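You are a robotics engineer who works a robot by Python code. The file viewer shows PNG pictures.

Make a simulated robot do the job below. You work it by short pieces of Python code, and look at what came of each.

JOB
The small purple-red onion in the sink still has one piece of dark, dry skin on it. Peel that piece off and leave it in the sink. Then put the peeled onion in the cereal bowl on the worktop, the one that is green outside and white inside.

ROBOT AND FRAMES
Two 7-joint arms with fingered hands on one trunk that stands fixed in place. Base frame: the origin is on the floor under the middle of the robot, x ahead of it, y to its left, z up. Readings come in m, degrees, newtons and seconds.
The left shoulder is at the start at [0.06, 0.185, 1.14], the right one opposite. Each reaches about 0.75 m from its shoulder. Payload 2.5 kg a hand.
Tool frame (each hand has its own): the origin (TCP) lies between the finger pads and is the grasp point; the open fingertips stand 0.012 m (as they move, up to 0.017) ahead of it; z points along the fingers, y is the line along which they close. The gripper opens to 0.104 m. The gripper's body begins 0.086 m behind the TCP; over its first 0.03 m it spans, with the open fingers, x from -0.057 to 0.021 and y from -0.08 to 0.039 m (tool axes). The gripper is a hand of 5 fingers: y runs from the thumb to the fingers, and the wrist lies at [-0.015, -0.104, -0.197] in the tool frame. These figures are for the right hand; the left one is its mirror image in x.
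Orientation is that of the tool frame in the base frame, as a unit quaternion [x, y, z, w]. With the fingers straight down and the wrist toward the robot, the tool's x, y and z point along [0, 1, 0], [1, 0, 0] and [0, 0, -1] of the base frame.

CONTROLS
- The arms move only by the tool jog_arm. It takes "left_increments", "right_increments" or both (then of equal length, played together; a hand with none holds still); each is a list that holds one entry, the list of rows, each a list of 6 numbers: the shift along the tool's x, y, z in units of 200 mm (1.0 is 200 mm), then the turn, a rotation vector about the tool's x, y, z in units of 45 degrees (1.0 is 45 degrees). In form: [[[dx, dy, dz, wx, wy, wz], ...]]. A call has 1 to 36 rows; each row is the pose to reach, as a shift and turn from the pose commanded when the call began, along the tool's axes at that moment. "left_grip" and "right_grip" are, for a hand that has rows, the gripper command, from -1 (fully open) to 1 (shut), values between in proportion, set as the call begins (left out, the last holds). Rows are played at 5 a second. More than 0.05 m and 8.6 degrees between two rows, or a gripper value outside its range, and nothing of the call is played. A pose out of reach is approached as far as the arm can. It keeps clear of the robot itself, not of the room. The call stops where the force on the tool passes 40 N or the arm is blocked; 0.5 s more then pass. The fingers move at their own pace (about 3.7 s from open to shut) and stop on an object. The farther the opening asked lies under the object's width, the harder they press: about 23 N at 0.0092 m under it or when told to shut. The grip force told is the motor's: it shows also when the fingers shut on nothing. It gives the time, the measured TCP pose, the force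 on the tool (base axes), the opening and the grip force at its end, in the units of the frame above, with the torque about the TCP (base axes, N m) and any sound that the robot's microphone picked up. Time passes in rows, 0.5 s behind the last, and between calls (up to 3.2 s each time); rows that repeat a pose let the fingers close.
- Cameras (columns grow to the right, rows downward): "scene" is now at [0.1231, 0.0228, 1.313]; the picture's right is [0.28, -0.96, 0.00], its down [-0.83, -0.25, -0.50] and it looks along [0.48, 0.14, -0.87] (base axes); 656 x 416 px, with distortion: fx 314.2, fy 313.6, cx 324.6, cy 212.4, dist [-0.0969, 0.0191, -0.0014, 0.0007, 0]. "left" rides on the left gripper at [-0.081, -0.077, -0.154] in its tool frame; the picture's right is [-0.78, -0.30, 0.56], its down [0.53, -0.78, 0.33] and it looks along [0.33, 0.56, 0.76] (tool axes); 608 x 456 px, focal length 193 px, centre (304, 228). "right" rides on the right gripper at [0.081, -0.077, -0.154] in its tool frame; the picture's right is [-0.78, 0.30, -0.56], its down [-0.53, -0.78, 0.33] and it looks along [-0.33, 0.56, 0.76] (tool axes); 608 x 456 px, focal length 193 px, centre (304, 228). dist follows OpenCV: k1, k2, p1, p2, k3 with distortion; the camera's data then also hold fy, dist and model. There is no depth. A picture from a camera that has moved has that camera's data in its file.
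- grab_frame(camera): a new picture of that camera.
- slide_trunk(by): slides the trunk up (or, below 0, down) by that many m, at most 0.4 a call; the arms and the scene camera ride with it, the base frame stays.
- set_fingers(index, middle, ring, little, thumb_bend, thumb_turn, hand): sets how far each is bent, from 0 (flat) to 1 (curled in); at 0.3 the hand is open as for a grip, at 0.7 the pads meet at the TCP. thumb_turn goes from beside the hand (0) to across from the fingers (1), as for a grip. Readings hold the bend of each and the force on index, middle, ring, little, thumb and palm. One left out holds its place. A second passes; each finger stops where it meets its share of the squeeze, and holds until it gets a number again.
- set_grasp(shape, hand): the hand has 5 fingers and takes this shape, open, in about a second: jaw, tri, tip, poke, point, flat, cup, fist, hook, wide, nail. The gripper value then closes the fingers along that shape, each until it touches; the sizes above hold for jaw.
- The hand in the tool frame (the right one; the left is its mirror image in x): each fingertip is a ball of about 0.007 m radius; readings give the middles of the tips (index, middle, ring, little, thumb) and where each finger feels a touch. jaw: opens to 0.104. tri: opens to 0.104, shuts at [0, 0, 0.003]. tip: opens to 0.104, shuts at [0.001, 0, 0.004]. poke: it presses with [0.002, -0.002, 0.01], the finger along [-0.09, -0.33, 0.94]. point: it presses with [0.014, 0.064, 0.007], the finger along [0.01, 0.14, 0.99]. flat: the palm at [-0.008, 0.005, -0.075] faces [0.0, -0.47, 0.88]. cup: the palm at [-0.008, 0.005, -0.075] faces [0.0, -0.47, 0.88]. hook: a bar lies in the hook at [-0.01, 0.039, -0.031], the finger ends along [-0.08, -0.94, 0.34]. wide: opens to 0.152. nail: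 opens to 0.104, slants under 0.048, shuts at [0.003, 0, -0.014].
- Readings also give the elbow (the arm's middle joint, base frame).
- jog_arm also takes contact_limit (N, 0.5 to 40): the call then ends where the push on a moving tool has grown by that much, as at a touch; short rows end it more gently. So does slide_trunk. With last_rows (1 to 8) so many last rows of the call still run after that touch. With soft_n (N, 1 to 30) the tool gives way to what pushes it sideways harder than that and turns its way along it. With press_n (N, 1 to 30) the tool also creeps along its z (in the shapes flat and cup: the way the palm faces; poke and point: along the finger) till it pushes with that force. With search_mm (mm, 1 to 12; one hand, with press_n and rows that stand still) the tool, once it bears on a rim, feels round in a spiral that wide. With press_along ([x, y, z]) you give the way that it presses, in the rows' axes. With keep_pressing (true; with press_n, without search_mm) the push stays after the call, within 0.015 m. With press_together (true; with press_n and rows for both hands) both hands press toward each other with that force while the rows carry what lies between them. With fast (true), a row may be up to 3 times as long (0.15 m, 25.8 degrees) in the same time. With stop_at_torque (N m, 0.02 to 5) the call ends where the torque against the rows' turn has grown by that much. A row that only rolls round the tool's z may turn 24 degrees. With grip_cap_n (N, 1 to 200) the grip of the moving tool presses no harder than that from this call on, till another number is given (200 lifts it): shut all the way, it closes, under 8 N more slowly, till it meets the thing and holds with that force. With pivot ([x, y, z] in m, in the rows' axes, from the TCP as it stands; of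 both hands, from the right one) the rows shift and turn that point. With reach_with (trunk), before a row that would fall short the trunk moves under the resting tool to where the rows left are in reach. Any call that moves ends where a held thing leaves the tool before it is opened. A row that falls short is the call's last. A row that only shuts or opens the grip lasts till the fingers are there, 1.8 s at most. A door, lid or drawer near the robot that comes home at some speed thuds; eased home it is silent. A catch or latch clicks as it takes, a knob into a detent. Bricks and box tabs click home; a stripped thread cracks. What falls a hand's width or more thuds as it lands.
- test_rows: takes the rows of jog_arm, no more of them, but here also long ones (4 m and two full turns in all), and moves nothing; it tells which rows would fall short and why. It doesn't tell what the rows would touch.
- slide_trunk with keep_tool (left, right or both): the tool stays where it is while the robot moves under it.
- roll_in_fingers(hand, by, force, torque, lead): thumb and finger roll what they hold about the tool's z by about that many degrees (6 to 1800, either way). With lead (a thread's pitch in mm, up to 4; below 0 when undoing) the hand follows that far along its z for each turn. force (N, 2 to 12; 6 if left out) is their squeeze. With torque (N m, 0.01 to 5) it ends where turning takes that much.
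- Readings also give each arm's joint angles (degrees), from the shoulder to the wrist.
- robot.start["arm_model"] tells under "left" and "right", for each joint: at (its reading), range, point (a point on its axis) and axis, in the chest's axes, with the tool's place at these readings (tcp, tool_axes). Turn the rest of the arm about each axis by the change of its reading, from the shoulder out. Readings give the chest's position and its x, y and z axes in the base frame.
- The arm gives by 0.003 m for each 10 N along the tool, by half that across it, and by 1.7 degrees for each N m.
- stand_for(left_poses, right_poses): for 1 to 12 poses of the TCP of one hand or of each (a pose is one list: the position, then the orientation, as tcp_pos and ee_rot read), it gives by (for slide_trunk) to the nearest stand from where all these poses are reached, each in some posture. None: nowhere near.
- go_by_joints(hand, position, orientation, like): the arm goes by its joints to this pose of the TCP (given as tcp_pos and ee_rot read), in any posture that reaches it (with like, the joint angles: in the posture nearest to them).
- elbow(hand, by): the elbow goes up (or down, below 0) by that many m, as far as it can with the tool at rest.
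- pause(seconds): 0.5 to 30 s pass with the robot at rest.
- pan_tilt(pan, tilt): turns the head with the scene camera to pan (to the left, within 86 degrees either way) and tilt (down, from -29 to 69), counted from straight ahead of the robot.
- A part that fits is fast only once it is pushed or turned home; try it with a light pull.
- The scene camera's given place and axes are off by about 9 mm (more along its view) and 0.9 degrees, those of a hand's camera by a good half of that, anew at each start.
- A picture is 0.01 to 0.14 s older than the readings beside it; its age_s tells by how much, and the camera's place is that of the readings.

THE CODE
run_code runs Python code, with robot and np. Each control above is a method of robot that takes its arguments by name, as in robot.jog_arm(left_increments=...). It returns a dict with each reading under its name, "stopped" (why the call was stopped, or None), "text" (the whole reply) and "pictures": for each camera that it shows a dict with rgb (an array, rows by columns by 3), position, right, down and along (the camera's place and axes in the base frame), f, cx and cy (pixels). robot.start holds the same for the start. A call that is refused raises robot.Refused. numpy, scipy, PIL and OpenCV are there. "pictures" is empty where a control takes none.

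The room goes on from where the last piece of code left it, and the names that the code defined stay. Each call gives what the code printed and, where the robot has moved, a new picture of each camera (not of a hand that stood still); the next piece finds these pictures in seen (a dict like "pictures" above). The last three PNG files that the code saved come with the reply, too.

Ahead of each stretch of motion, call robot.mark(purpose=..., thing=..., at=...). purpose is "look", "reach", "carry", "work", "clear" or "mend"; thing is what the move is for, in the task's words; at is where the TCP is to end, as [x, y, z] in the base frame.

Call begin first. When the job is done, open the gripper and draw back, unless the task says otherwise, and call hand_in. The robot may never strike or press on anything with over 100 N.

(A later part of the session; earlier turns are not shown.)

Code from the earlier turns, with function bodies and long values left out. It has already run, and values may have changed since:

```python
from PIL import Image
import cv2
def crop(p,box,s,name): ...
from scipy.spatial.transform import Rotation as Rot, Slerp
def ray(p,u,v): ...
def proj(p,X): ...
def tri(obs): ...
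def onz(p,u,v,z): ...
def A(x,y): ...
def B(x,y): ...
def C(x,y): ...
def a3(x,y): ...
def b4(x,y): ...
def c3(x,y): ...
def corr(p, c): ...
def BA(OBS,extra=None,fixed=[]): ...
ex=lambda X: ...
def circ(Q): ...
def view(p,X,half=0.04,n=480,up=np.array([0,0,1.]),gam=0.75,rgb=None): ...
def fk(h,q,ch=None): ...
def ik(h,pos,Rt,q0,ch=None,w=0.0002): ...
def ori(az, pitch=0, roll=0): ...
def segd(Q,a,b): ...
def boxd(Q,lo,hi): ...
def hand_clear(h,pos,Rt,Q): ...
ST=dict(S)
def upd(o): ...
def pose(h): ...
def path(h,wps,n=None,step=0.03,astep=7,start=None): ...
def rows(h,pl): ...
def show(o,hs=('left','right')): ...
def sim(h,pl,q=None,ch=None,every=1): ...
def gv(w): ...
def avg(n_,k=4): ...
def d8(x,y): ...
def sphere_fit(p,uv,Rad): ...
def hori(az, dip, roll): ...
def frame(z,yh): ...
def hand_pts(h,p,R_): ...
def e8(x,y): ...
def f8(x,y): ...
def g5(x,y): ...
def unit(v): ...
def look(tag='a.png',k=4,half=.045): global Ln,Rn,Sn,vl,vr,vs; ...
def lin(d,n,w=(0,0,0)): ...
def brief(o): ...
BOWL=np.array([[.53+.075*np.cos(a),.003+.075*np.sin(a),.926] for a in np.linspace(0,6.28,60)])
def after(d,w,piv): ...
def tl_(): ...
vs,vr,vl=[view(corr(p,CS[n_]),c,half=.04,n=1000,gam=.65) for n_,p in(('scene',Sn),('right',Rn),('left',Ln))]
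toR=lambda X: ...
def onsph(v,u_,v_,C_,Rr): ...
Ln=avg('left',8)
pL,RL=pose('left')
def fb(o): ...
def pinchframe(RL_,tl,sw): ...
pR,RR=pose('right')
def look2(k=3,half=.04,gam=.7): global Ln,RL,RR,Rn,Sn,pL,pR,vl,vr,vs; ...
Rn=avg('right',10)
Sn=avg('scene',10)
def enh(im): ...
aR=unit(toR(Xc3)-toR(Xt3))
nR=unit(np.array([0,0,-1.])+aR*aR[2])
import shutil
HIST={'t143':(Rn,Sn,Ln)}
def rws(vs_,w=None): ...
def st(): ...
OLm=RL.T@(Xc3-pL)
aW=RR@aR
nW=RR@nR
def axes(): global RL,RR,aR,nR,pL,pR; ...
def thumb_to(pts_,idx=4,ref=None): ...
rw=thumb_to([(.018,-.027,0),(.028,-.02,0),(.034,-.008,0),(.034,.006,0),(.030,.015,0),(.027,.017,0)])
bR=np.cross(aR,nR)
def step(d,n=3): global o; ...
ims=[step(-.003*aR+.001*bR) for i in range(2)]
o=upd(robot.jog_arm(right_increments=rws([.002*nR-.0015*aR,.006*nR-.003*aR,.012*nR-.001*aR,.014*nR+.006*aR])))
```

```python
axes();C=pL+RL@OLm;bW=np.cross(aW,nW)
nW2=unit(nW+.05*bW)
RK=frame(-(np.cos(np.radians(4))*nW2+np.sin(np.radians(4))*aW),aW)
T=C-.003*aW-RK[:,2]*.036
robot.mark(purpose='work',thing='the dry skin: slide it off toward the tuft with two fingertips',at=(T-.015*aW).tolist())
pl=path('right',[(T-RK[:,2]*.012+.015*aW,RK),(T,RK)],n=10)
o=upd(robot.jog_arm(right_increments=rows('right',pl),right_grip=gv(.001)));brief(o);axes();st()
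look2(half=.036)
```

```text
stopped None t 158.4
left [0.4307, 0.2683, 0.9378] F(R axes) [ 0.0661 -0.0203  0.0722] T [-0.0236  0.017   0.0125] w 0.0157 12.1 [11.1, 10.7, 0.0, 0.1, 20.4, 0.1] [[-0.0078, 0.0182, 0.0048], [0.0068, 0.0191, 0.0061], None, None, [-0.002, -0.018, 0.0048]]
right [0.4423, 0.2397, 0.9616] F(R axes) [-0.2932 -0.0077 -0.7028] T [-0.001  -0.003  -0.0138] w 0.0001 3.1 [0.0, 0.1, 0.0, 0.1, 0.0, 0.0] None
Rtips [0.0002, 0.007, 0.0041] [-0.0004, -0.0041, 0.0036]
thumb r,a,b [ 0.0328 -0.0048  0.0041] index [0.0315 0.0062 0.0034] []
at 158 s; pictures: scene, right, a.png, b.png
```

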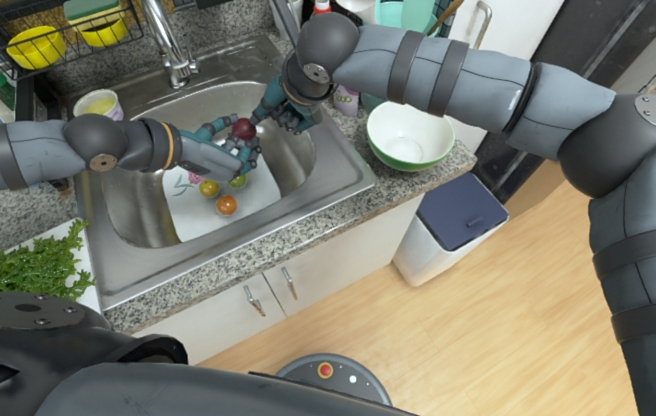

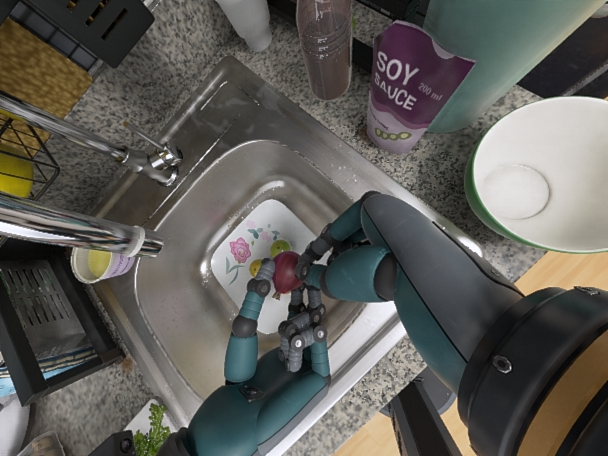

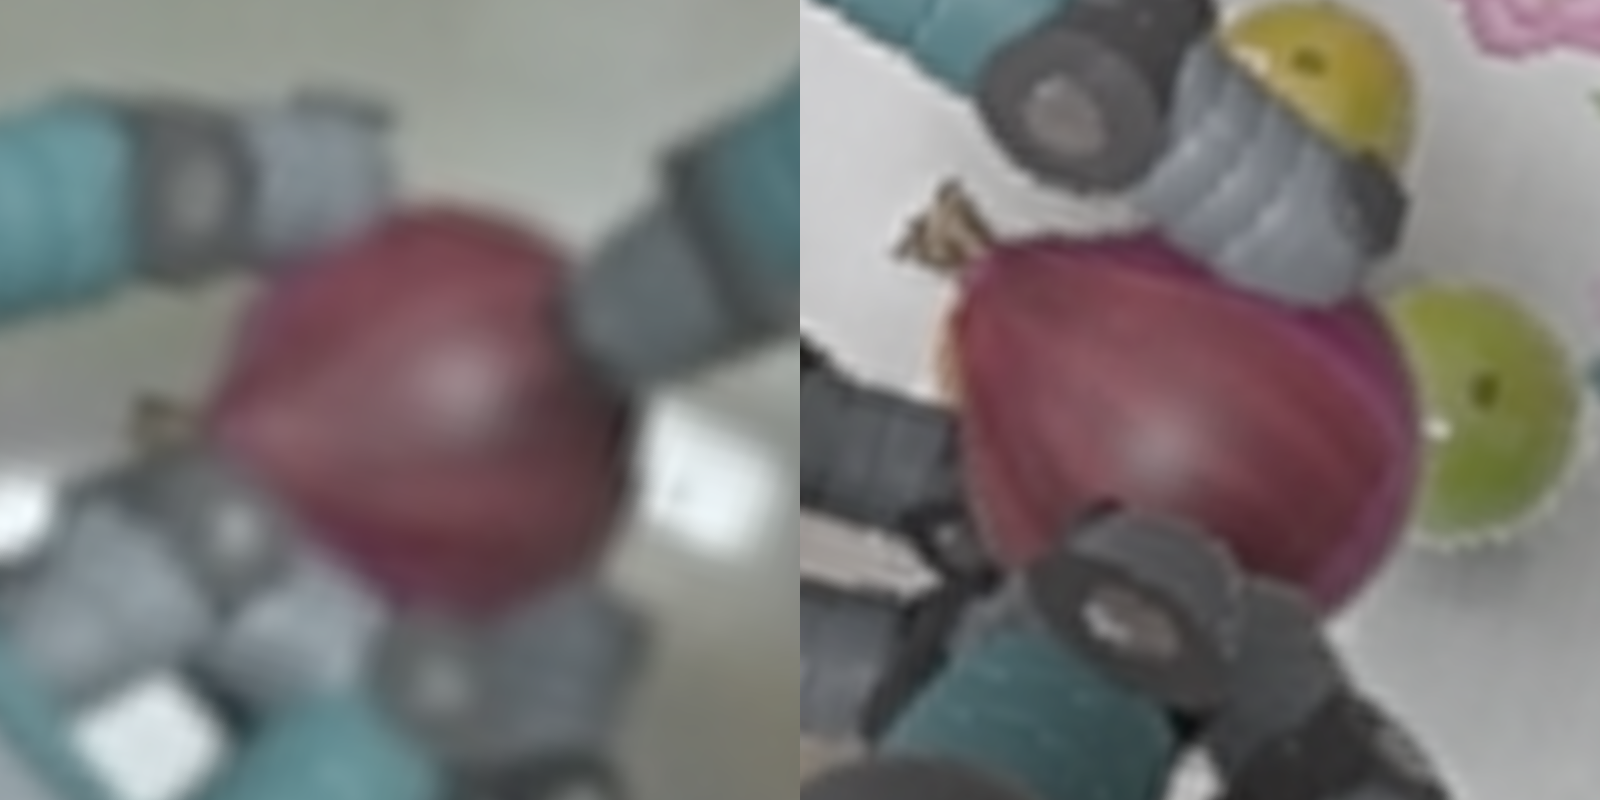

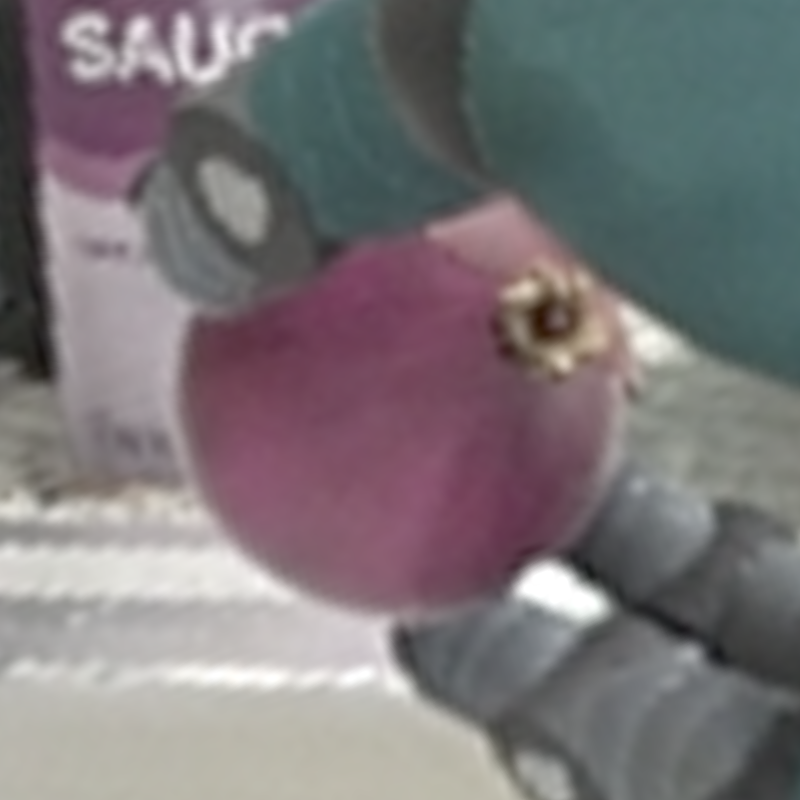

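```python
HIST['t158']=(Rn,Sn,Ln)
ims=[step(-.0065*nR-.001*aR,4)]
ims.append(step(-.004*aR,4))
Image.fromarray(np.hstack(ims)).save('c.png')
```

```text
None None F r,a,b [-0.8 -0.2  0.5] [0.0, 0.0, 0.1, 0.0, 0.1, 0.0] [11.4, 10.6, 0.0, 0.0, 20.5, 0.0]
thumb r,a,b [ 0.0291 -0.0068  0.0028] index [0.0266 0.0036 0.0003] []
None None F r,a,b [-1.8 -1.1  0.1] [4.5, 0.0, 0.1, 0.0, 0.0, 0.0] [11.6, 10.2, 0.1, 0.1, 20.8, 0.0]
thumb r,a,b [ 0.0303 -0.0106  0.0025] index [ 0.0278  0.0012 -0.0002] [array([0.0244, 0.0005, 0.0002])]
at 161 s; pictures: scene, right, a.png, b.png, c.png
```

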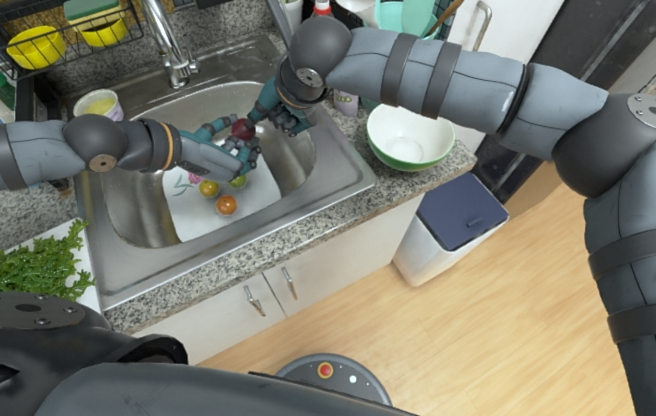

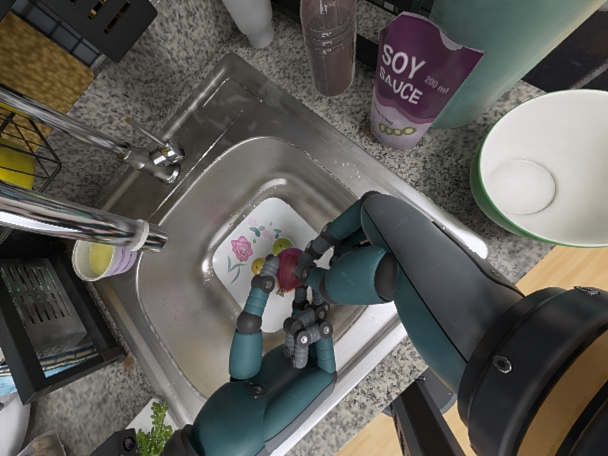

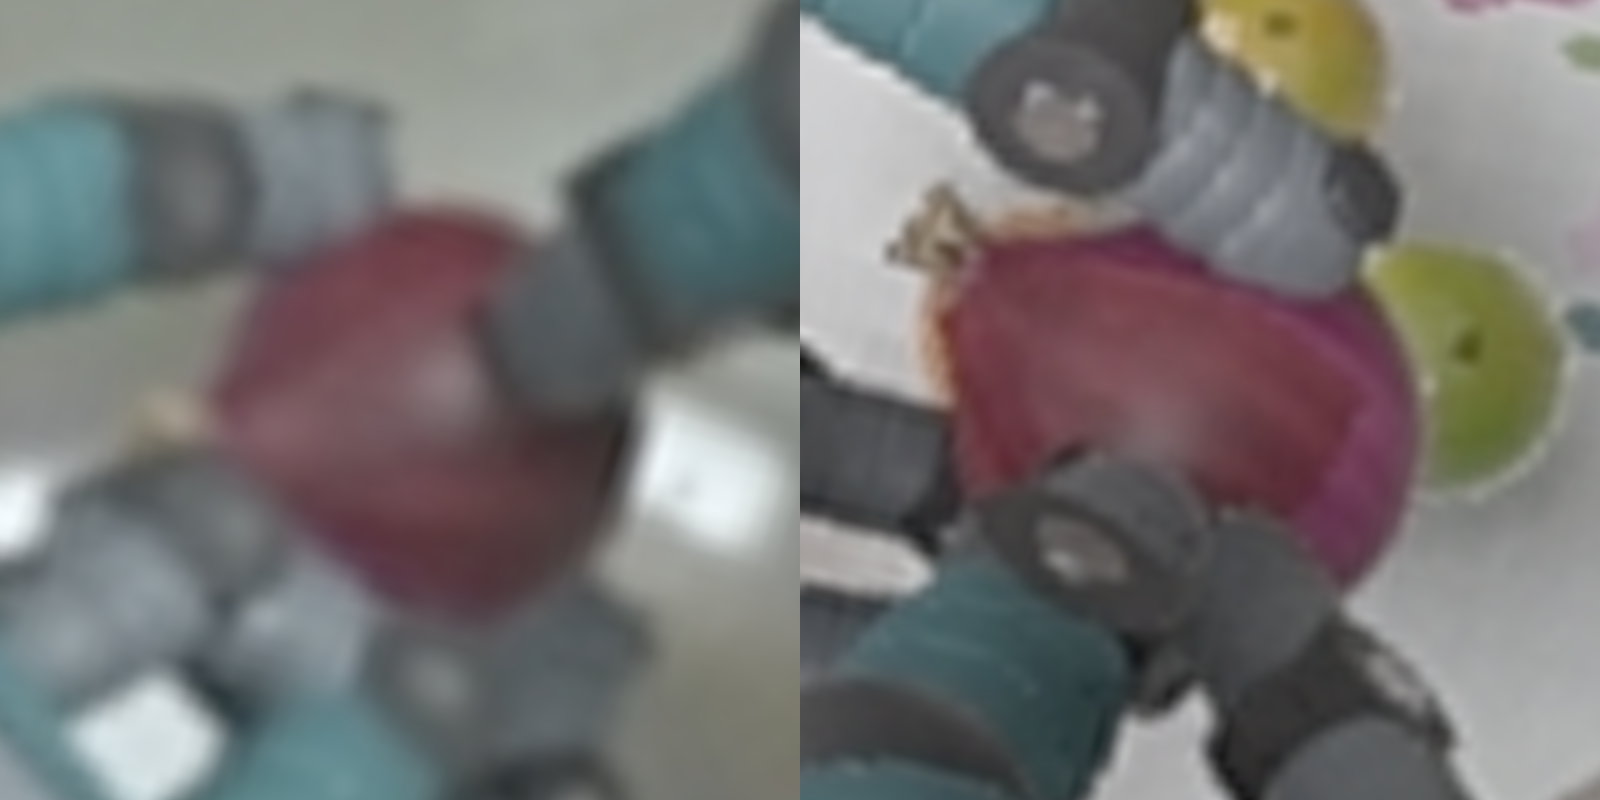

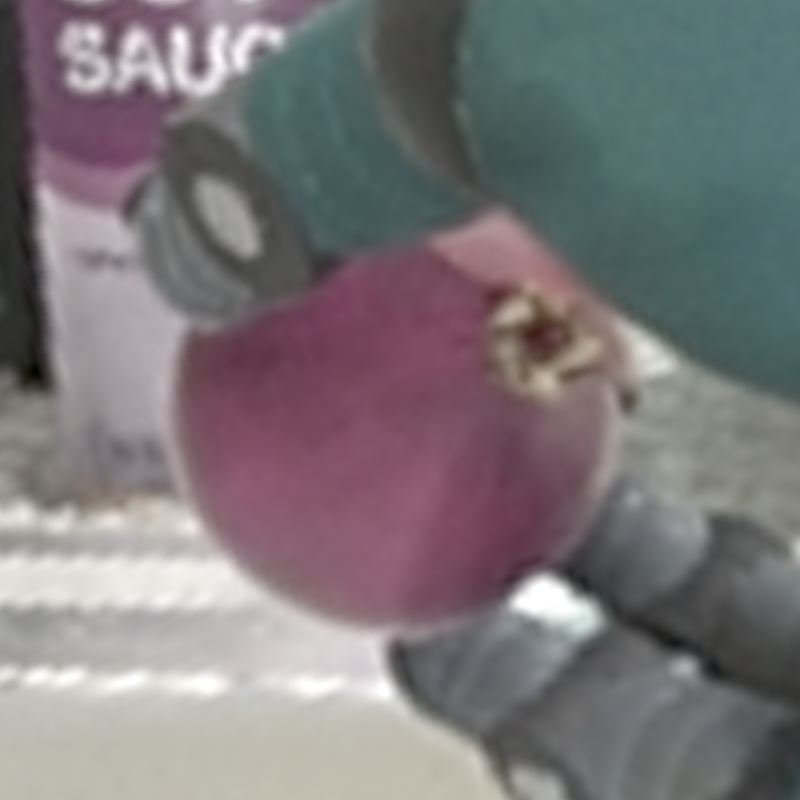

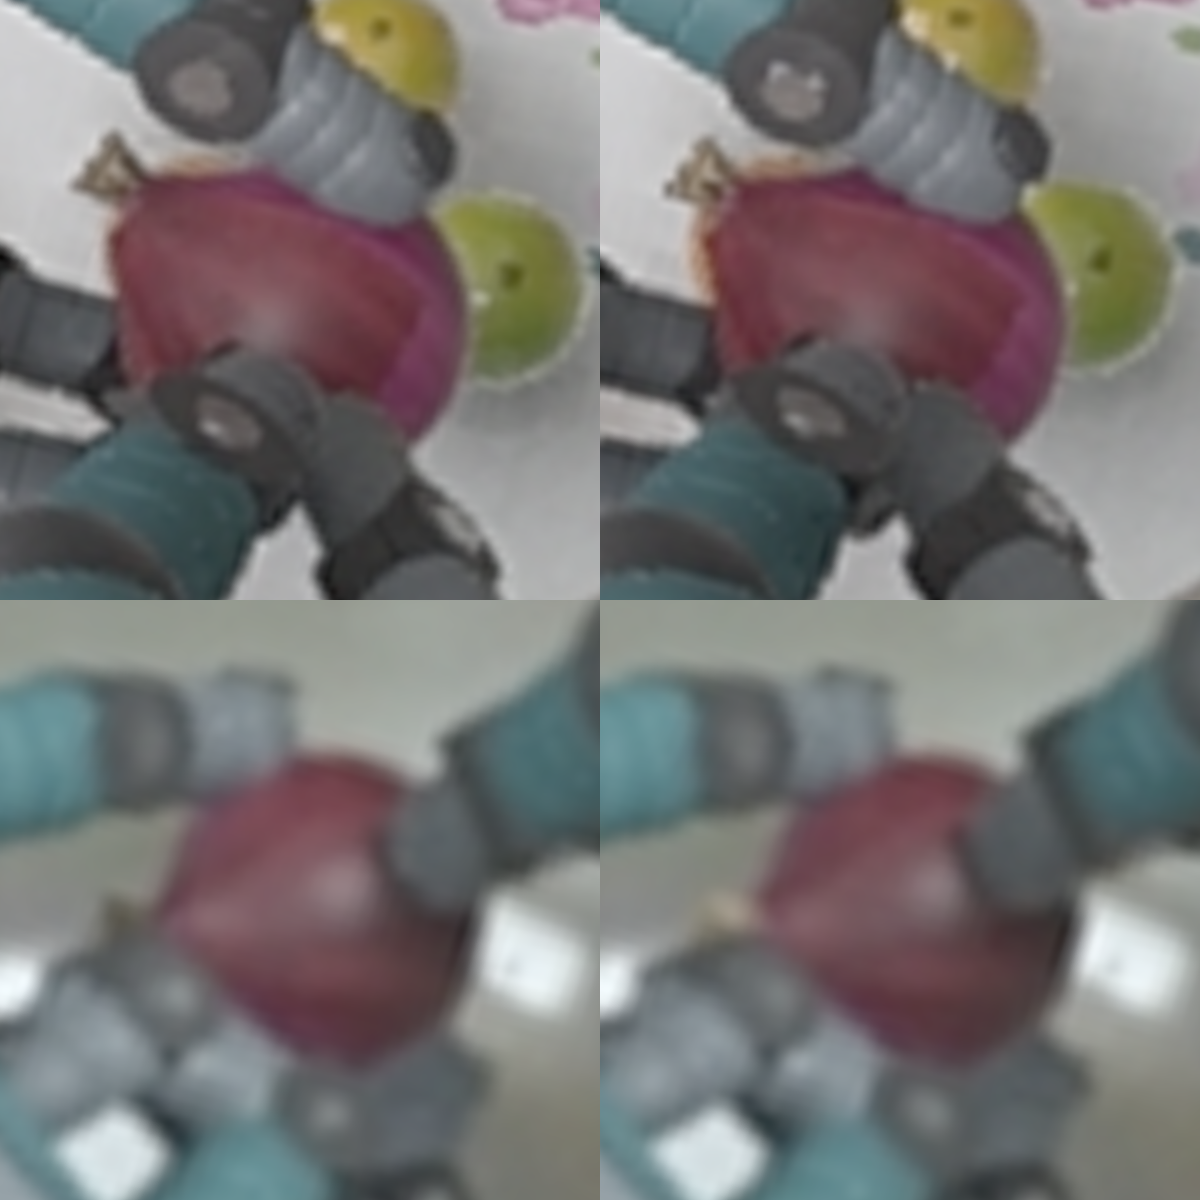

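```python
HIST['t161']=(Rn,Sn,Ln)
robot.mark(purpose='work',thing='the dry skin: press its root side so that its tip stands up',at=(pR+.005*aW).tolist())
ims=[step(.006*aR-.0025*nR,4)]
ims.append(step(.003*aR+.010*nR,3))
Image.fromarray(np.hstack(ims)).save('c.png')
```

```text
None None F r,a,b [-3.8 -0.4  0.9] [5.8, 0.0, 0.1, 0.0, 0.0, 0.1] [12.1, 10.2, 0.1, 0.0, 19.8, 0.0]
thumb r,a,b [ 0.028  -0.0067  0.0014] index [ 0.0262  0.0051 -0.0001] [array([0.0223, 0.0041, 0.0002])]
None None F r,a,b [-0.6  0.6 -0.3] [0.0, 0.0, 0.0, 0.1, 0.0, 0.0] [11.2, 10.7, 0.0, 0.0, 20.5, 0.0]
thumb r,a,b [ 0.0365 -0.0059  0.0019] index [ 0.0343  0.0059 -0.    ] []
at 163 s; pictures: scene, right, a.png, b.png, c.png
```

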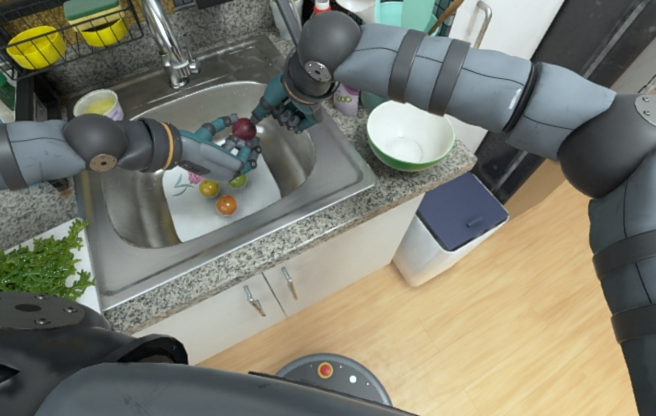

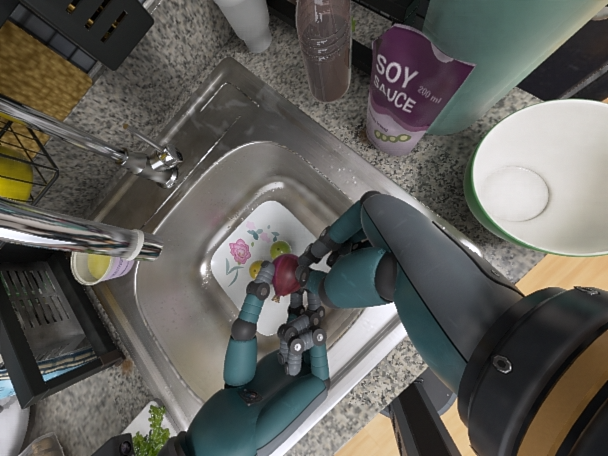

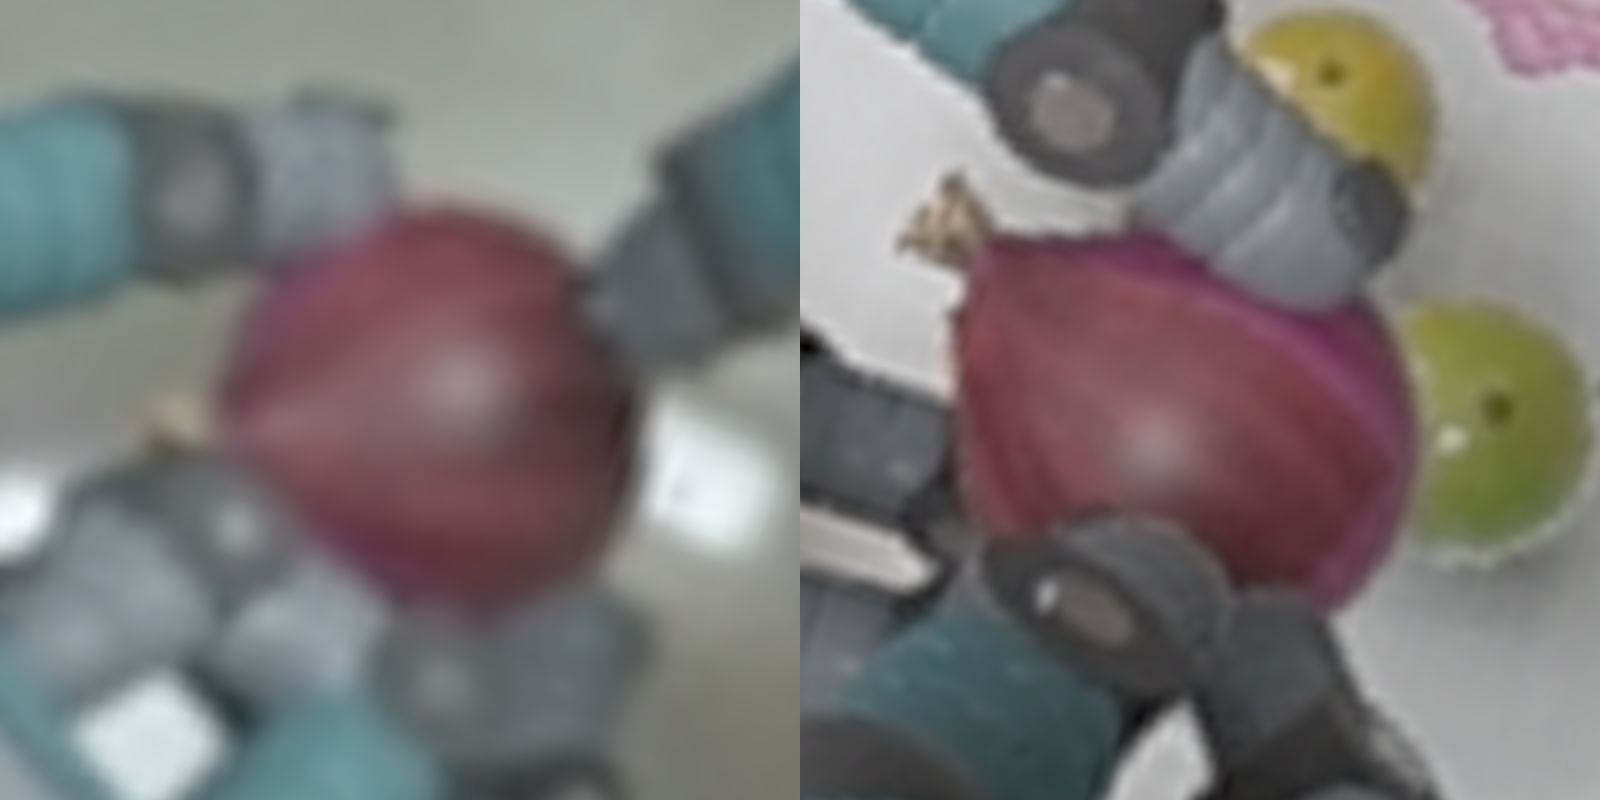

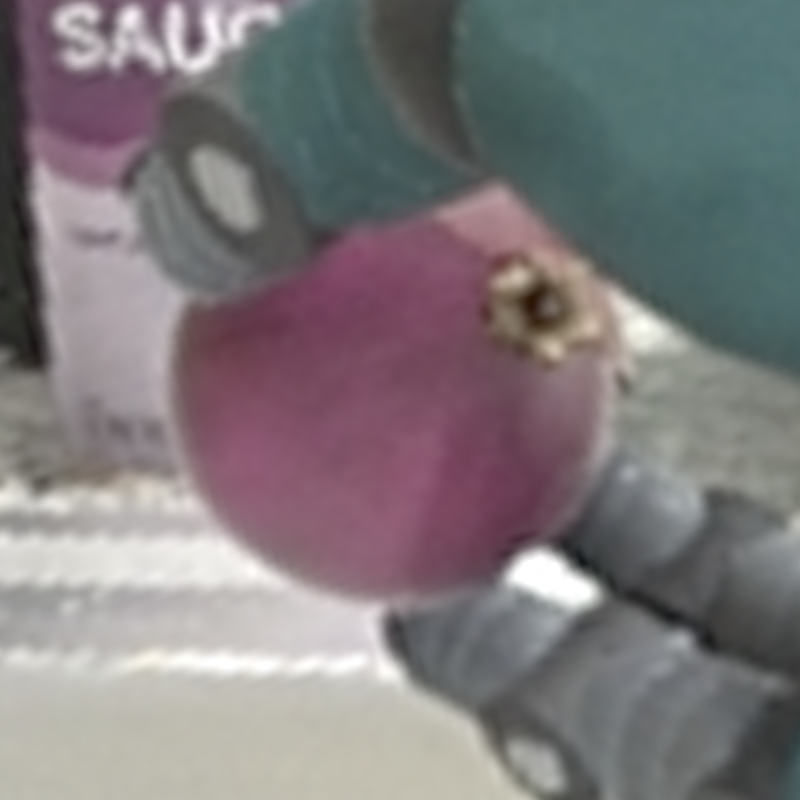

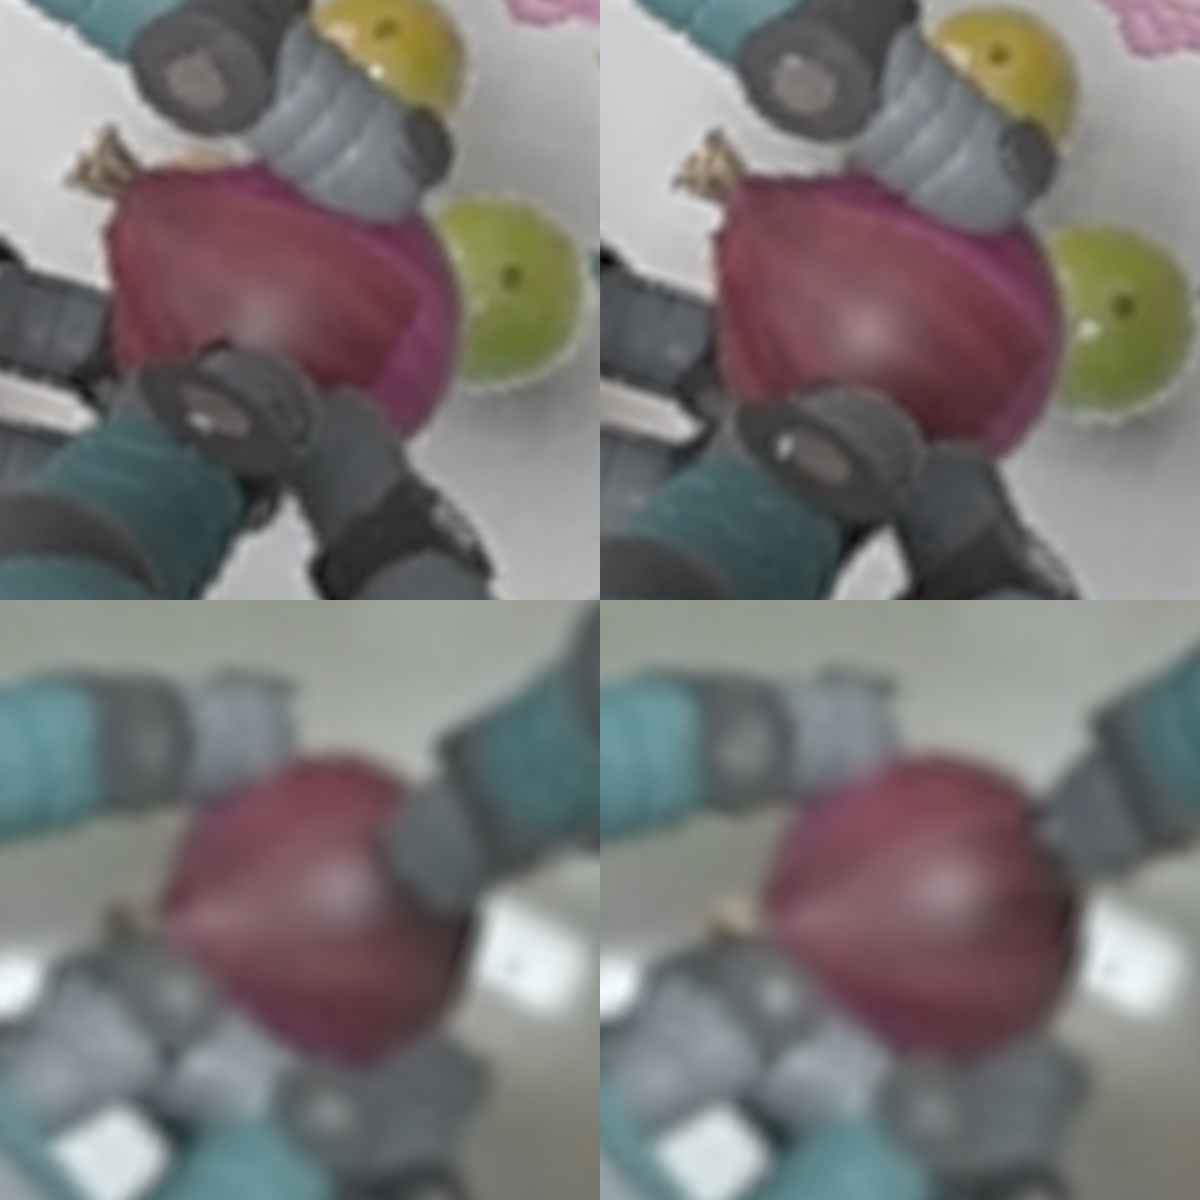

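```python
HIST['t163']=(Rn,Sn,Ln)
axes()
Xc3,e=tri([(vs,428,412),(vr,1200-800,445)]);Xt3,e2=tri([(vs,178,428),(vr,948-800,225)]);print(RL.T@(Xc3-pL),RL.T@(Xt3-pL),e,e2)
print('axis',RL.T@unit(Xc3-Xt3),RL.T@aW)
C=pL+RL@OLm
def W(n_,b_,a_):return C+n_*nW+b_*bW+a_*aW
def nba(X):return np.round([(X-C)@nW,(X-C)@bW,(X-C)@aW],4)
for f in ST['left_fingertips']:print(nba(pL+RL@f))
for nm,ob in(('Lthumb dip',[(vs,190,203),(vr,270,115)]),('Lmid dip',[(vs,575,790),(vr,150,535)])):
    X,e=tri(ob);print(nm,nba(X),e)
U=W(.0095,-.0235,.006);Lw=W(.007,.021,-.015)
RK=frame(-nW-.08*aW,U-Lw);TP=(U+Lw)/2-RK[:,2]*.0035
pl=path('right',[(TP-RK[:,2]*.04,Slerp([0,1],Rot.from_matrix([RR,RK]))(.5).as_matrix()),(TP-RK[:,2]*.022,RK)],n=12)
sim('right',pl+[(TP,RK)],every=4)
print(robot.test_rows(right_increments=rows('right',pl+[(TP,RK)]))['text'])
print([round(float(min(hand_clear('right',*a,BOWL).values())),3) for a in pl],hand_pts('right',TP,RK).min(0))
```

```text
[0.0017 0.0017 0.0071] [ 0.0013 -0.0071 -0.0214] [0.0006, 0.0006] [0.0003, 0.0003]
axis [0.0112 0.2948 0.9555] [-0.0164  0.3019  0.9532]
[-0.0171  0.0184  0.006 ]
[0.0007 0.0248 0.0065]
[ 0.0163  0.0221 -0.0709]
[ 0.0281  0.0268 -0.0765]
[ 0.0017 -0.0206 -0.0084]
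Lthumb dip [ 0.0074 -0.0152 -0.0297] [0.0003, 0.0003]
Lmid dip [-0.001   0.0334 -0.0035] [0.0085, 0.0085]
0 [0.4453 0.2379 0.9652] [  90.   -4.  -92.   76. -107.   57.  -60.] 0.0 rim {} tap {} [ 0.328  -0.1443  1.1429]
4 [0.4468 0.2329 0.9752] [  89.    3.  -94.   84. -117.   42.  -72.] 0.0 rim {} tap {} [ 0.3308 -0.1789  1.1352]
8 [0.4453 0.2373 0.9717] [  87.    6.  -99.   84. -120.   22.  -92.] 0.0 rim {} tap {} [ 0.3302 -0.1939  1.1248]
12 [0.4372 0.2605 0.9486] [  86.    1. -106.   76. -120.    6. -101.] 0.0 rim {} tap {} [ 0.3295 -0.1713  1.1174]
every row is in reach
right fingertips at the last pose, as now bent (base frame): [[0.441, 0.266, 0.947], [0.452, 0.22, 0.972], [0.46, 0.205, 0.966], [0.467, 0.195, 0.963], [0.433, 0.257, 0.944]]
[0.055, 0.058, 0.064, 0.071, 0.079, 0.086, 0.091, 0.092, 0.091, 0.086, 0.08, 0.076] [0.3513 0.0602 0.891 ]
at 163 s; pictures: scene
```

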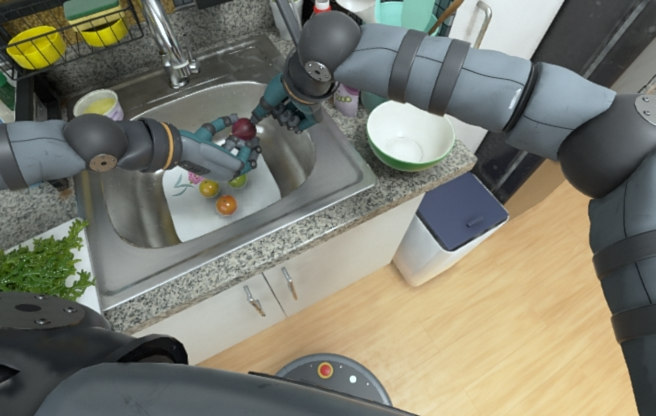

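```python
robot.mark(purpose='reach',thing='the dry skin, by its two side edges',at=TP.tolist())
o=upd(robot.jog_arm(right_increments=rows('right',pl),right_grip=gv(.045)));brief(o);axes();st()
look2(half=.045)
fr=ST['right_fingertips']
for i in(0,4):
    X=pR+RR@(np.array(fr[i])+[0,0,.022]);print(i,nba(X),proj(vs,X),proj(vr,X)+[800,0],proj(vl,X),'now',proj(vs,pR+RR@fr[i]),proj(vr,pR+RR@fr[i])+[800,0])
```

```text
stopped None t 165.9
left [0.4306, 0.2682, 0.9378] F(R axes) [-0.0653  0.693   0.8034] T [-0.0032  0.0294 -0.0206] w 0.0157 11.8 [11.4, 10.3, 0.0, 0.0, 20.1, 0.1] [[-0.0078, 0.0188, 0.0049], [0.0068, 0.0189, 0.006], None, None, [-0.0027, -0.0183, 0.0047]]
right [0.4439, 0.2441, 0.9629] F(R axes) [ 0.2716 -0.5046 -0.2273] T [ 0.0184  0.0109 -0.0067] w 0.0477 0.0 [0.0, 0.0, 0.1, 0.0, 0.1, 0.0] None
Rtips [0.0, 0.0299, 0.0041] [-0.0002, -0.0321, 0.0032]
thumb r,a,b [ 0.032  -0.0143  0.0284] index [ 0.0294  0.0116 -0.0279] []
0 [ 0.0074 -0.028   0.01  ] [466.0339 135.6479] [1367.3303  170.2226] [189.34   234.5205] now [604.7825  62.9891] [1491.9924  138.928 ]
4 [ 0.01    0.0283 -0.0158] [443.8888 611.8207] [1089.5418  636.4845] [699.9494 402.7974] now [590.8425 547.8188] [1198.7928  652.8665]
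at 166 s; pictures: scene, right, a.png, b.png
```

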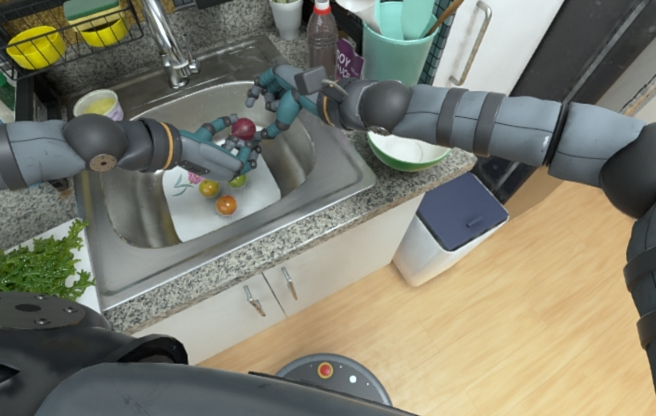

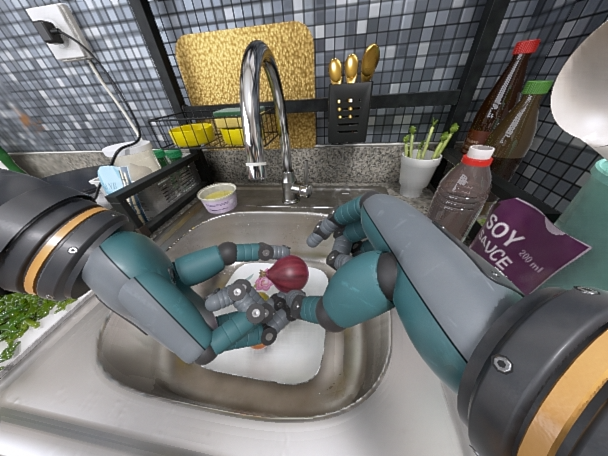

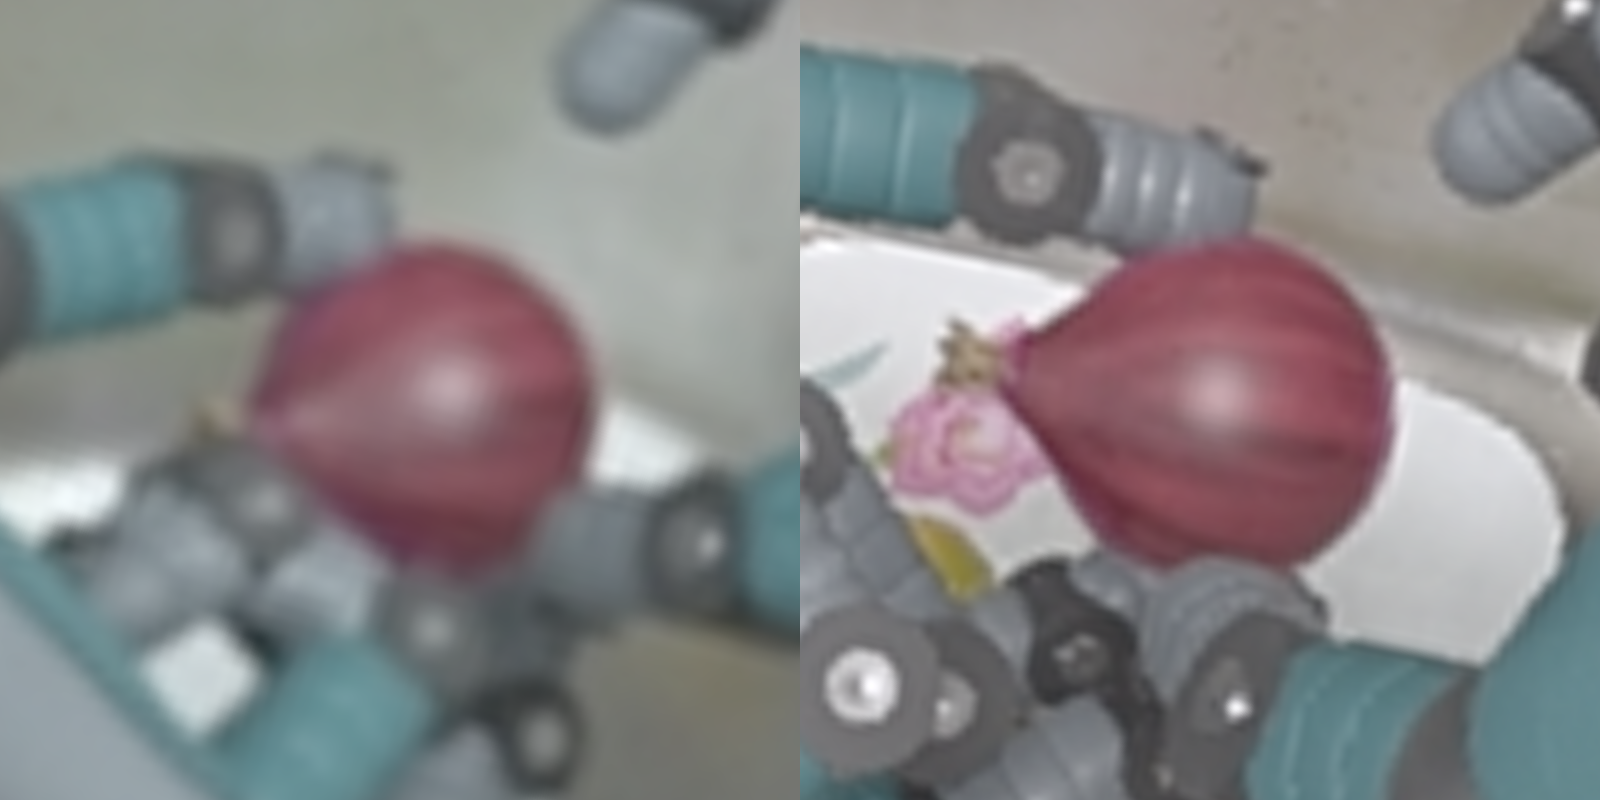

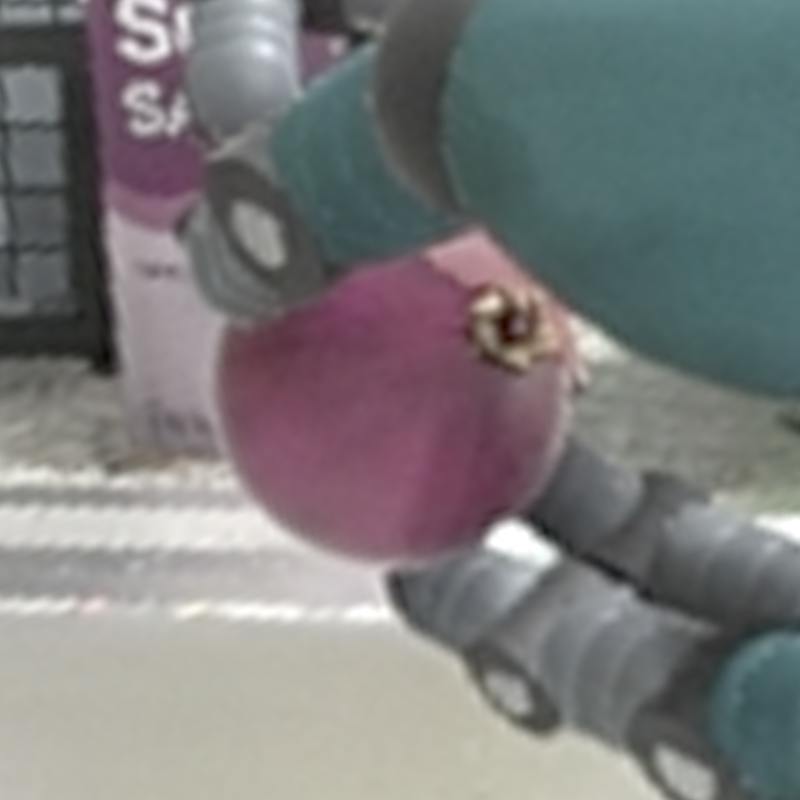

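```python
HIST['t166']=(Rn,Sn,Ln)
def st2():
    axes()
    fr=ST['right_fingertips'];print('nba index',nba(pR+RR@fr[0]),'thumb',nba(pR+RR@fr[4]),'touch',[None if t is None else nba(pR+RR@t) for t in (o.get('right_touch') or [])])
    if 'left_mean force' in o:F=(np.array(o['left_mean force'])-np.array(o['right_mean force']))/2
    else:F=(np.array(o['left_contact_force'])-np.array(o['right_contact_force']))/2
    print(o['stopped'],o.get('heard'),'F on onion nba',np.round([F@nW,F@bW,F@aW],1),'R',o['right_finger forces'],o['right_grip_width'],o['right_grasp_force'],'L',o['left_finger forces'])
o=upd(robot.jog_arm(right_increments=lin(np.array([0,0,.023])-.002*aR,5),right_grip=gv(.041),contact_limit=3));st2()
if not o['stopped']:
    o=upd(robot.jog_arm(right_increments=[[[0]*6]*5],right_grip=1,grip_cap_n=8));st2()
look2(half=.045)
```

```text
nba index [ 0.0065 -0.0266  0.0089] thumb [ 0.009   0.0261 -0.0154] touch [None, None, None, None, array([ 0.0075,  0.019 , -0.0115])]
None None F on onion nba [-0.7  0.6  0.3] R [0.1, 0.0, 0.0, 0.1, 0.3, 0.0] 0.0421 0.1 L [11.5, 10.1, 0.1, 0.0, 20.3, 0.0]
nba index [ 0.0062 -0.0192  0.0052] thumb [ 0.0099  0.0227 -0.0146] touch [array([ 0.0054, -0.0155,  0.003 ]), None, None, None, array([ 0.008 ,  0.0177, -0.0116])]
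None None F on onion nba [-1.2 -0.1  0.3] R [6.2, 0.1, 0.0, 0.0, 7.1, 0.0] 0.0309 8.1 L [11.9, 9.8, 0.0, 0.1, 20.1, 0.0]
at 170 s; pictures: scene, right, a.png, b.png
```

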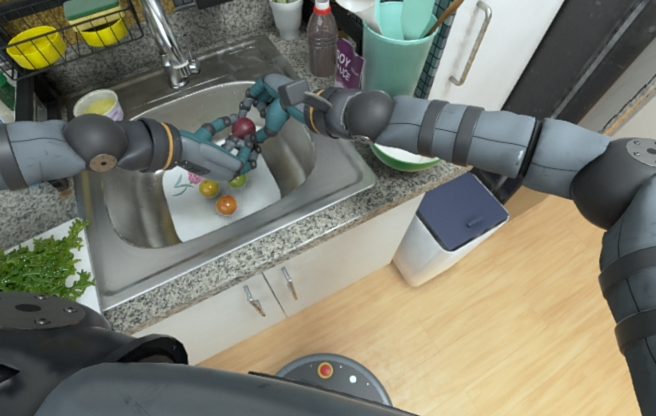

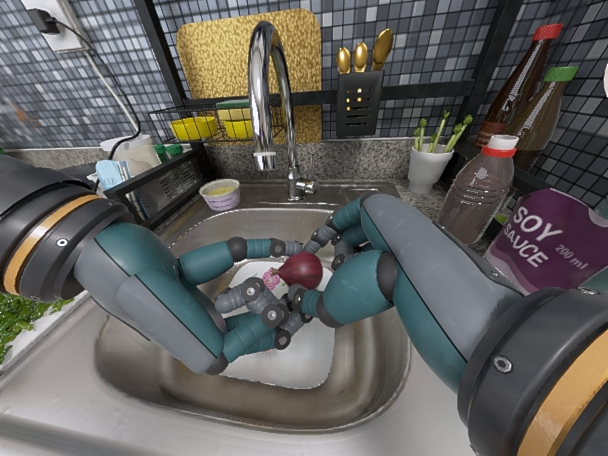

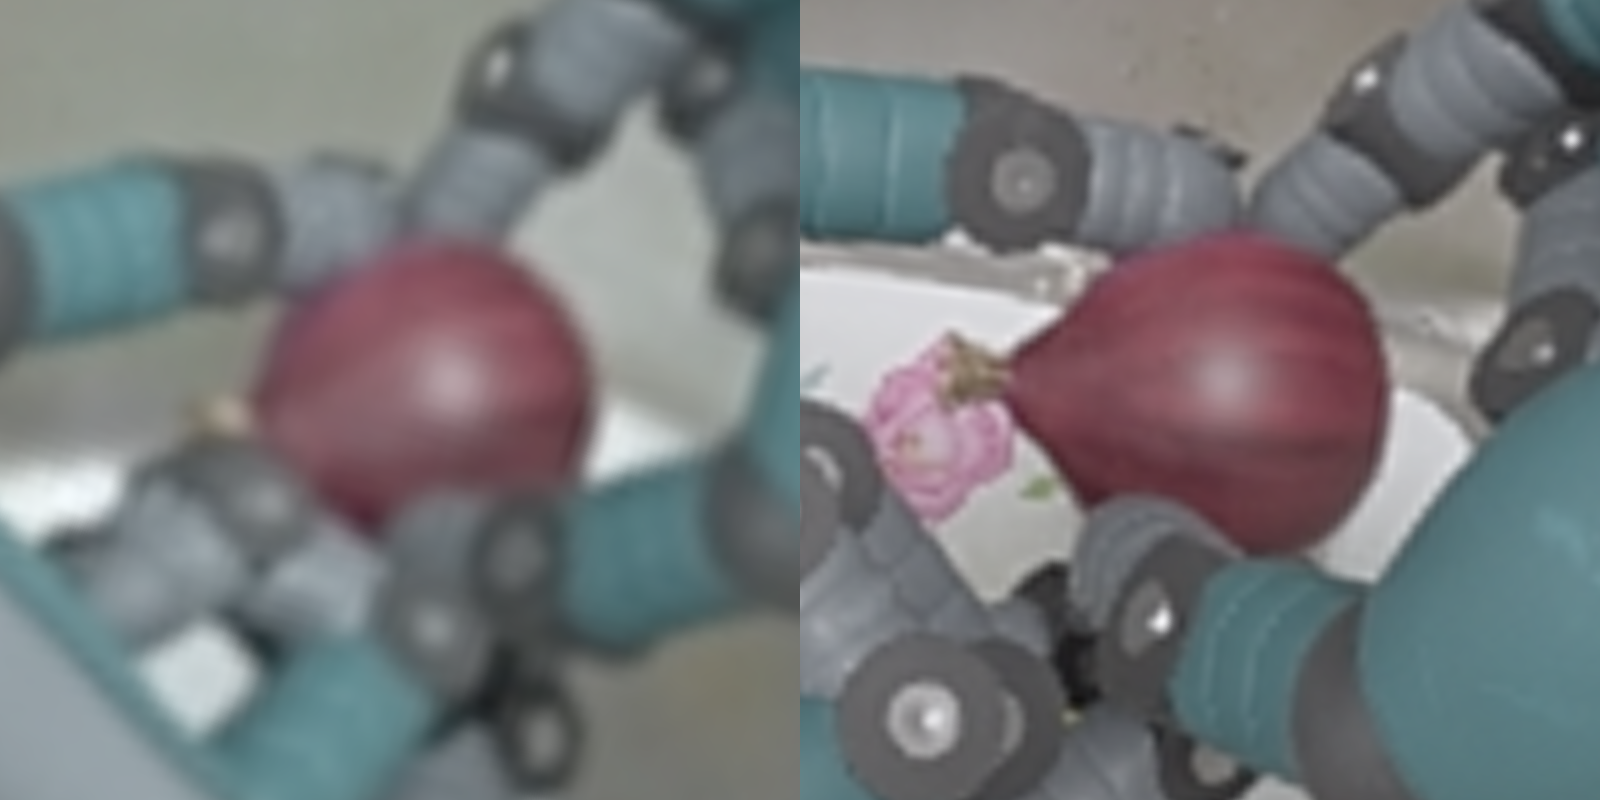

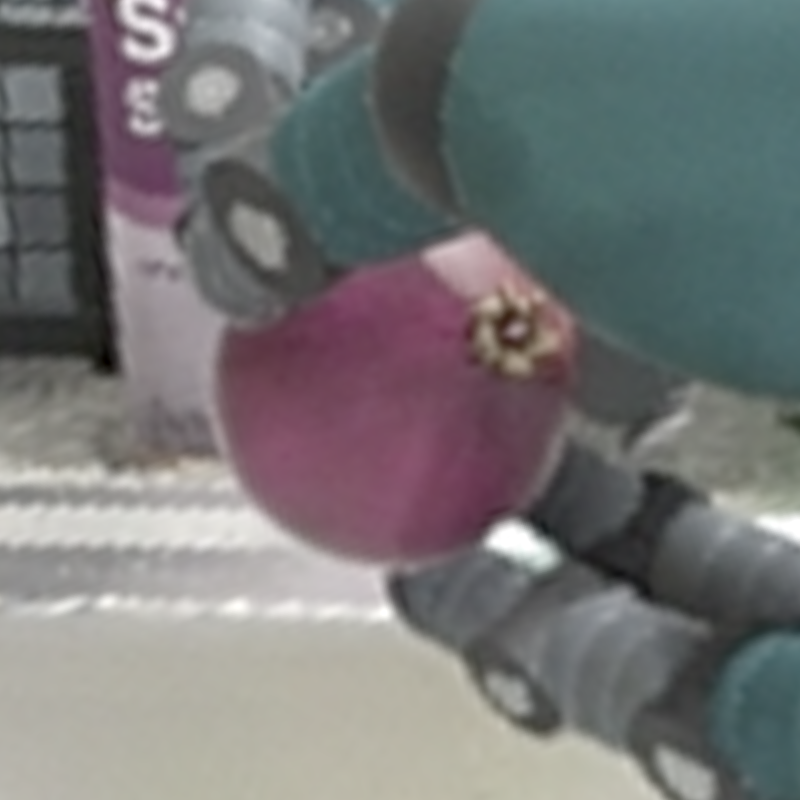

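```python
robot.mark(purpose='work',thing='the dry skin: pull it off the onion',at=(pR+.04*nW).tolist())
rw=lin(.006*nR,5);rw[0]+=[rw[0][-1]]
o=upd(robot.jog_arm(right_increments=rw));st2();print(o['left_touch'])
look2(half=.045)
```

```text
nba index [ 0.0129 -0.0178  0.0038] thumb [ 0.0149  0.0215 -0.0148] touch [array([ 0.0123, -0.0125,  0.0015]), None, None, None, array([ 0.0115,  0.0161, -0.0115])]
None snap F on onion nba [ 0.   0.9 -0. ] R [3.3, 0.1, 0.0, 0.0, 2.1, 0.0] 0.0288 3.4 L [11.2, 11.0, 0.0, 0.0, 20.1, 0.0]
[[-0.008, 0.0179, 0.005], [0.0083, 0.019, 0.0058], None, None, [-0.0011, -0.0179, 0.0054]]
at 171 s; pictures: scene, right, a.png, b.png
```

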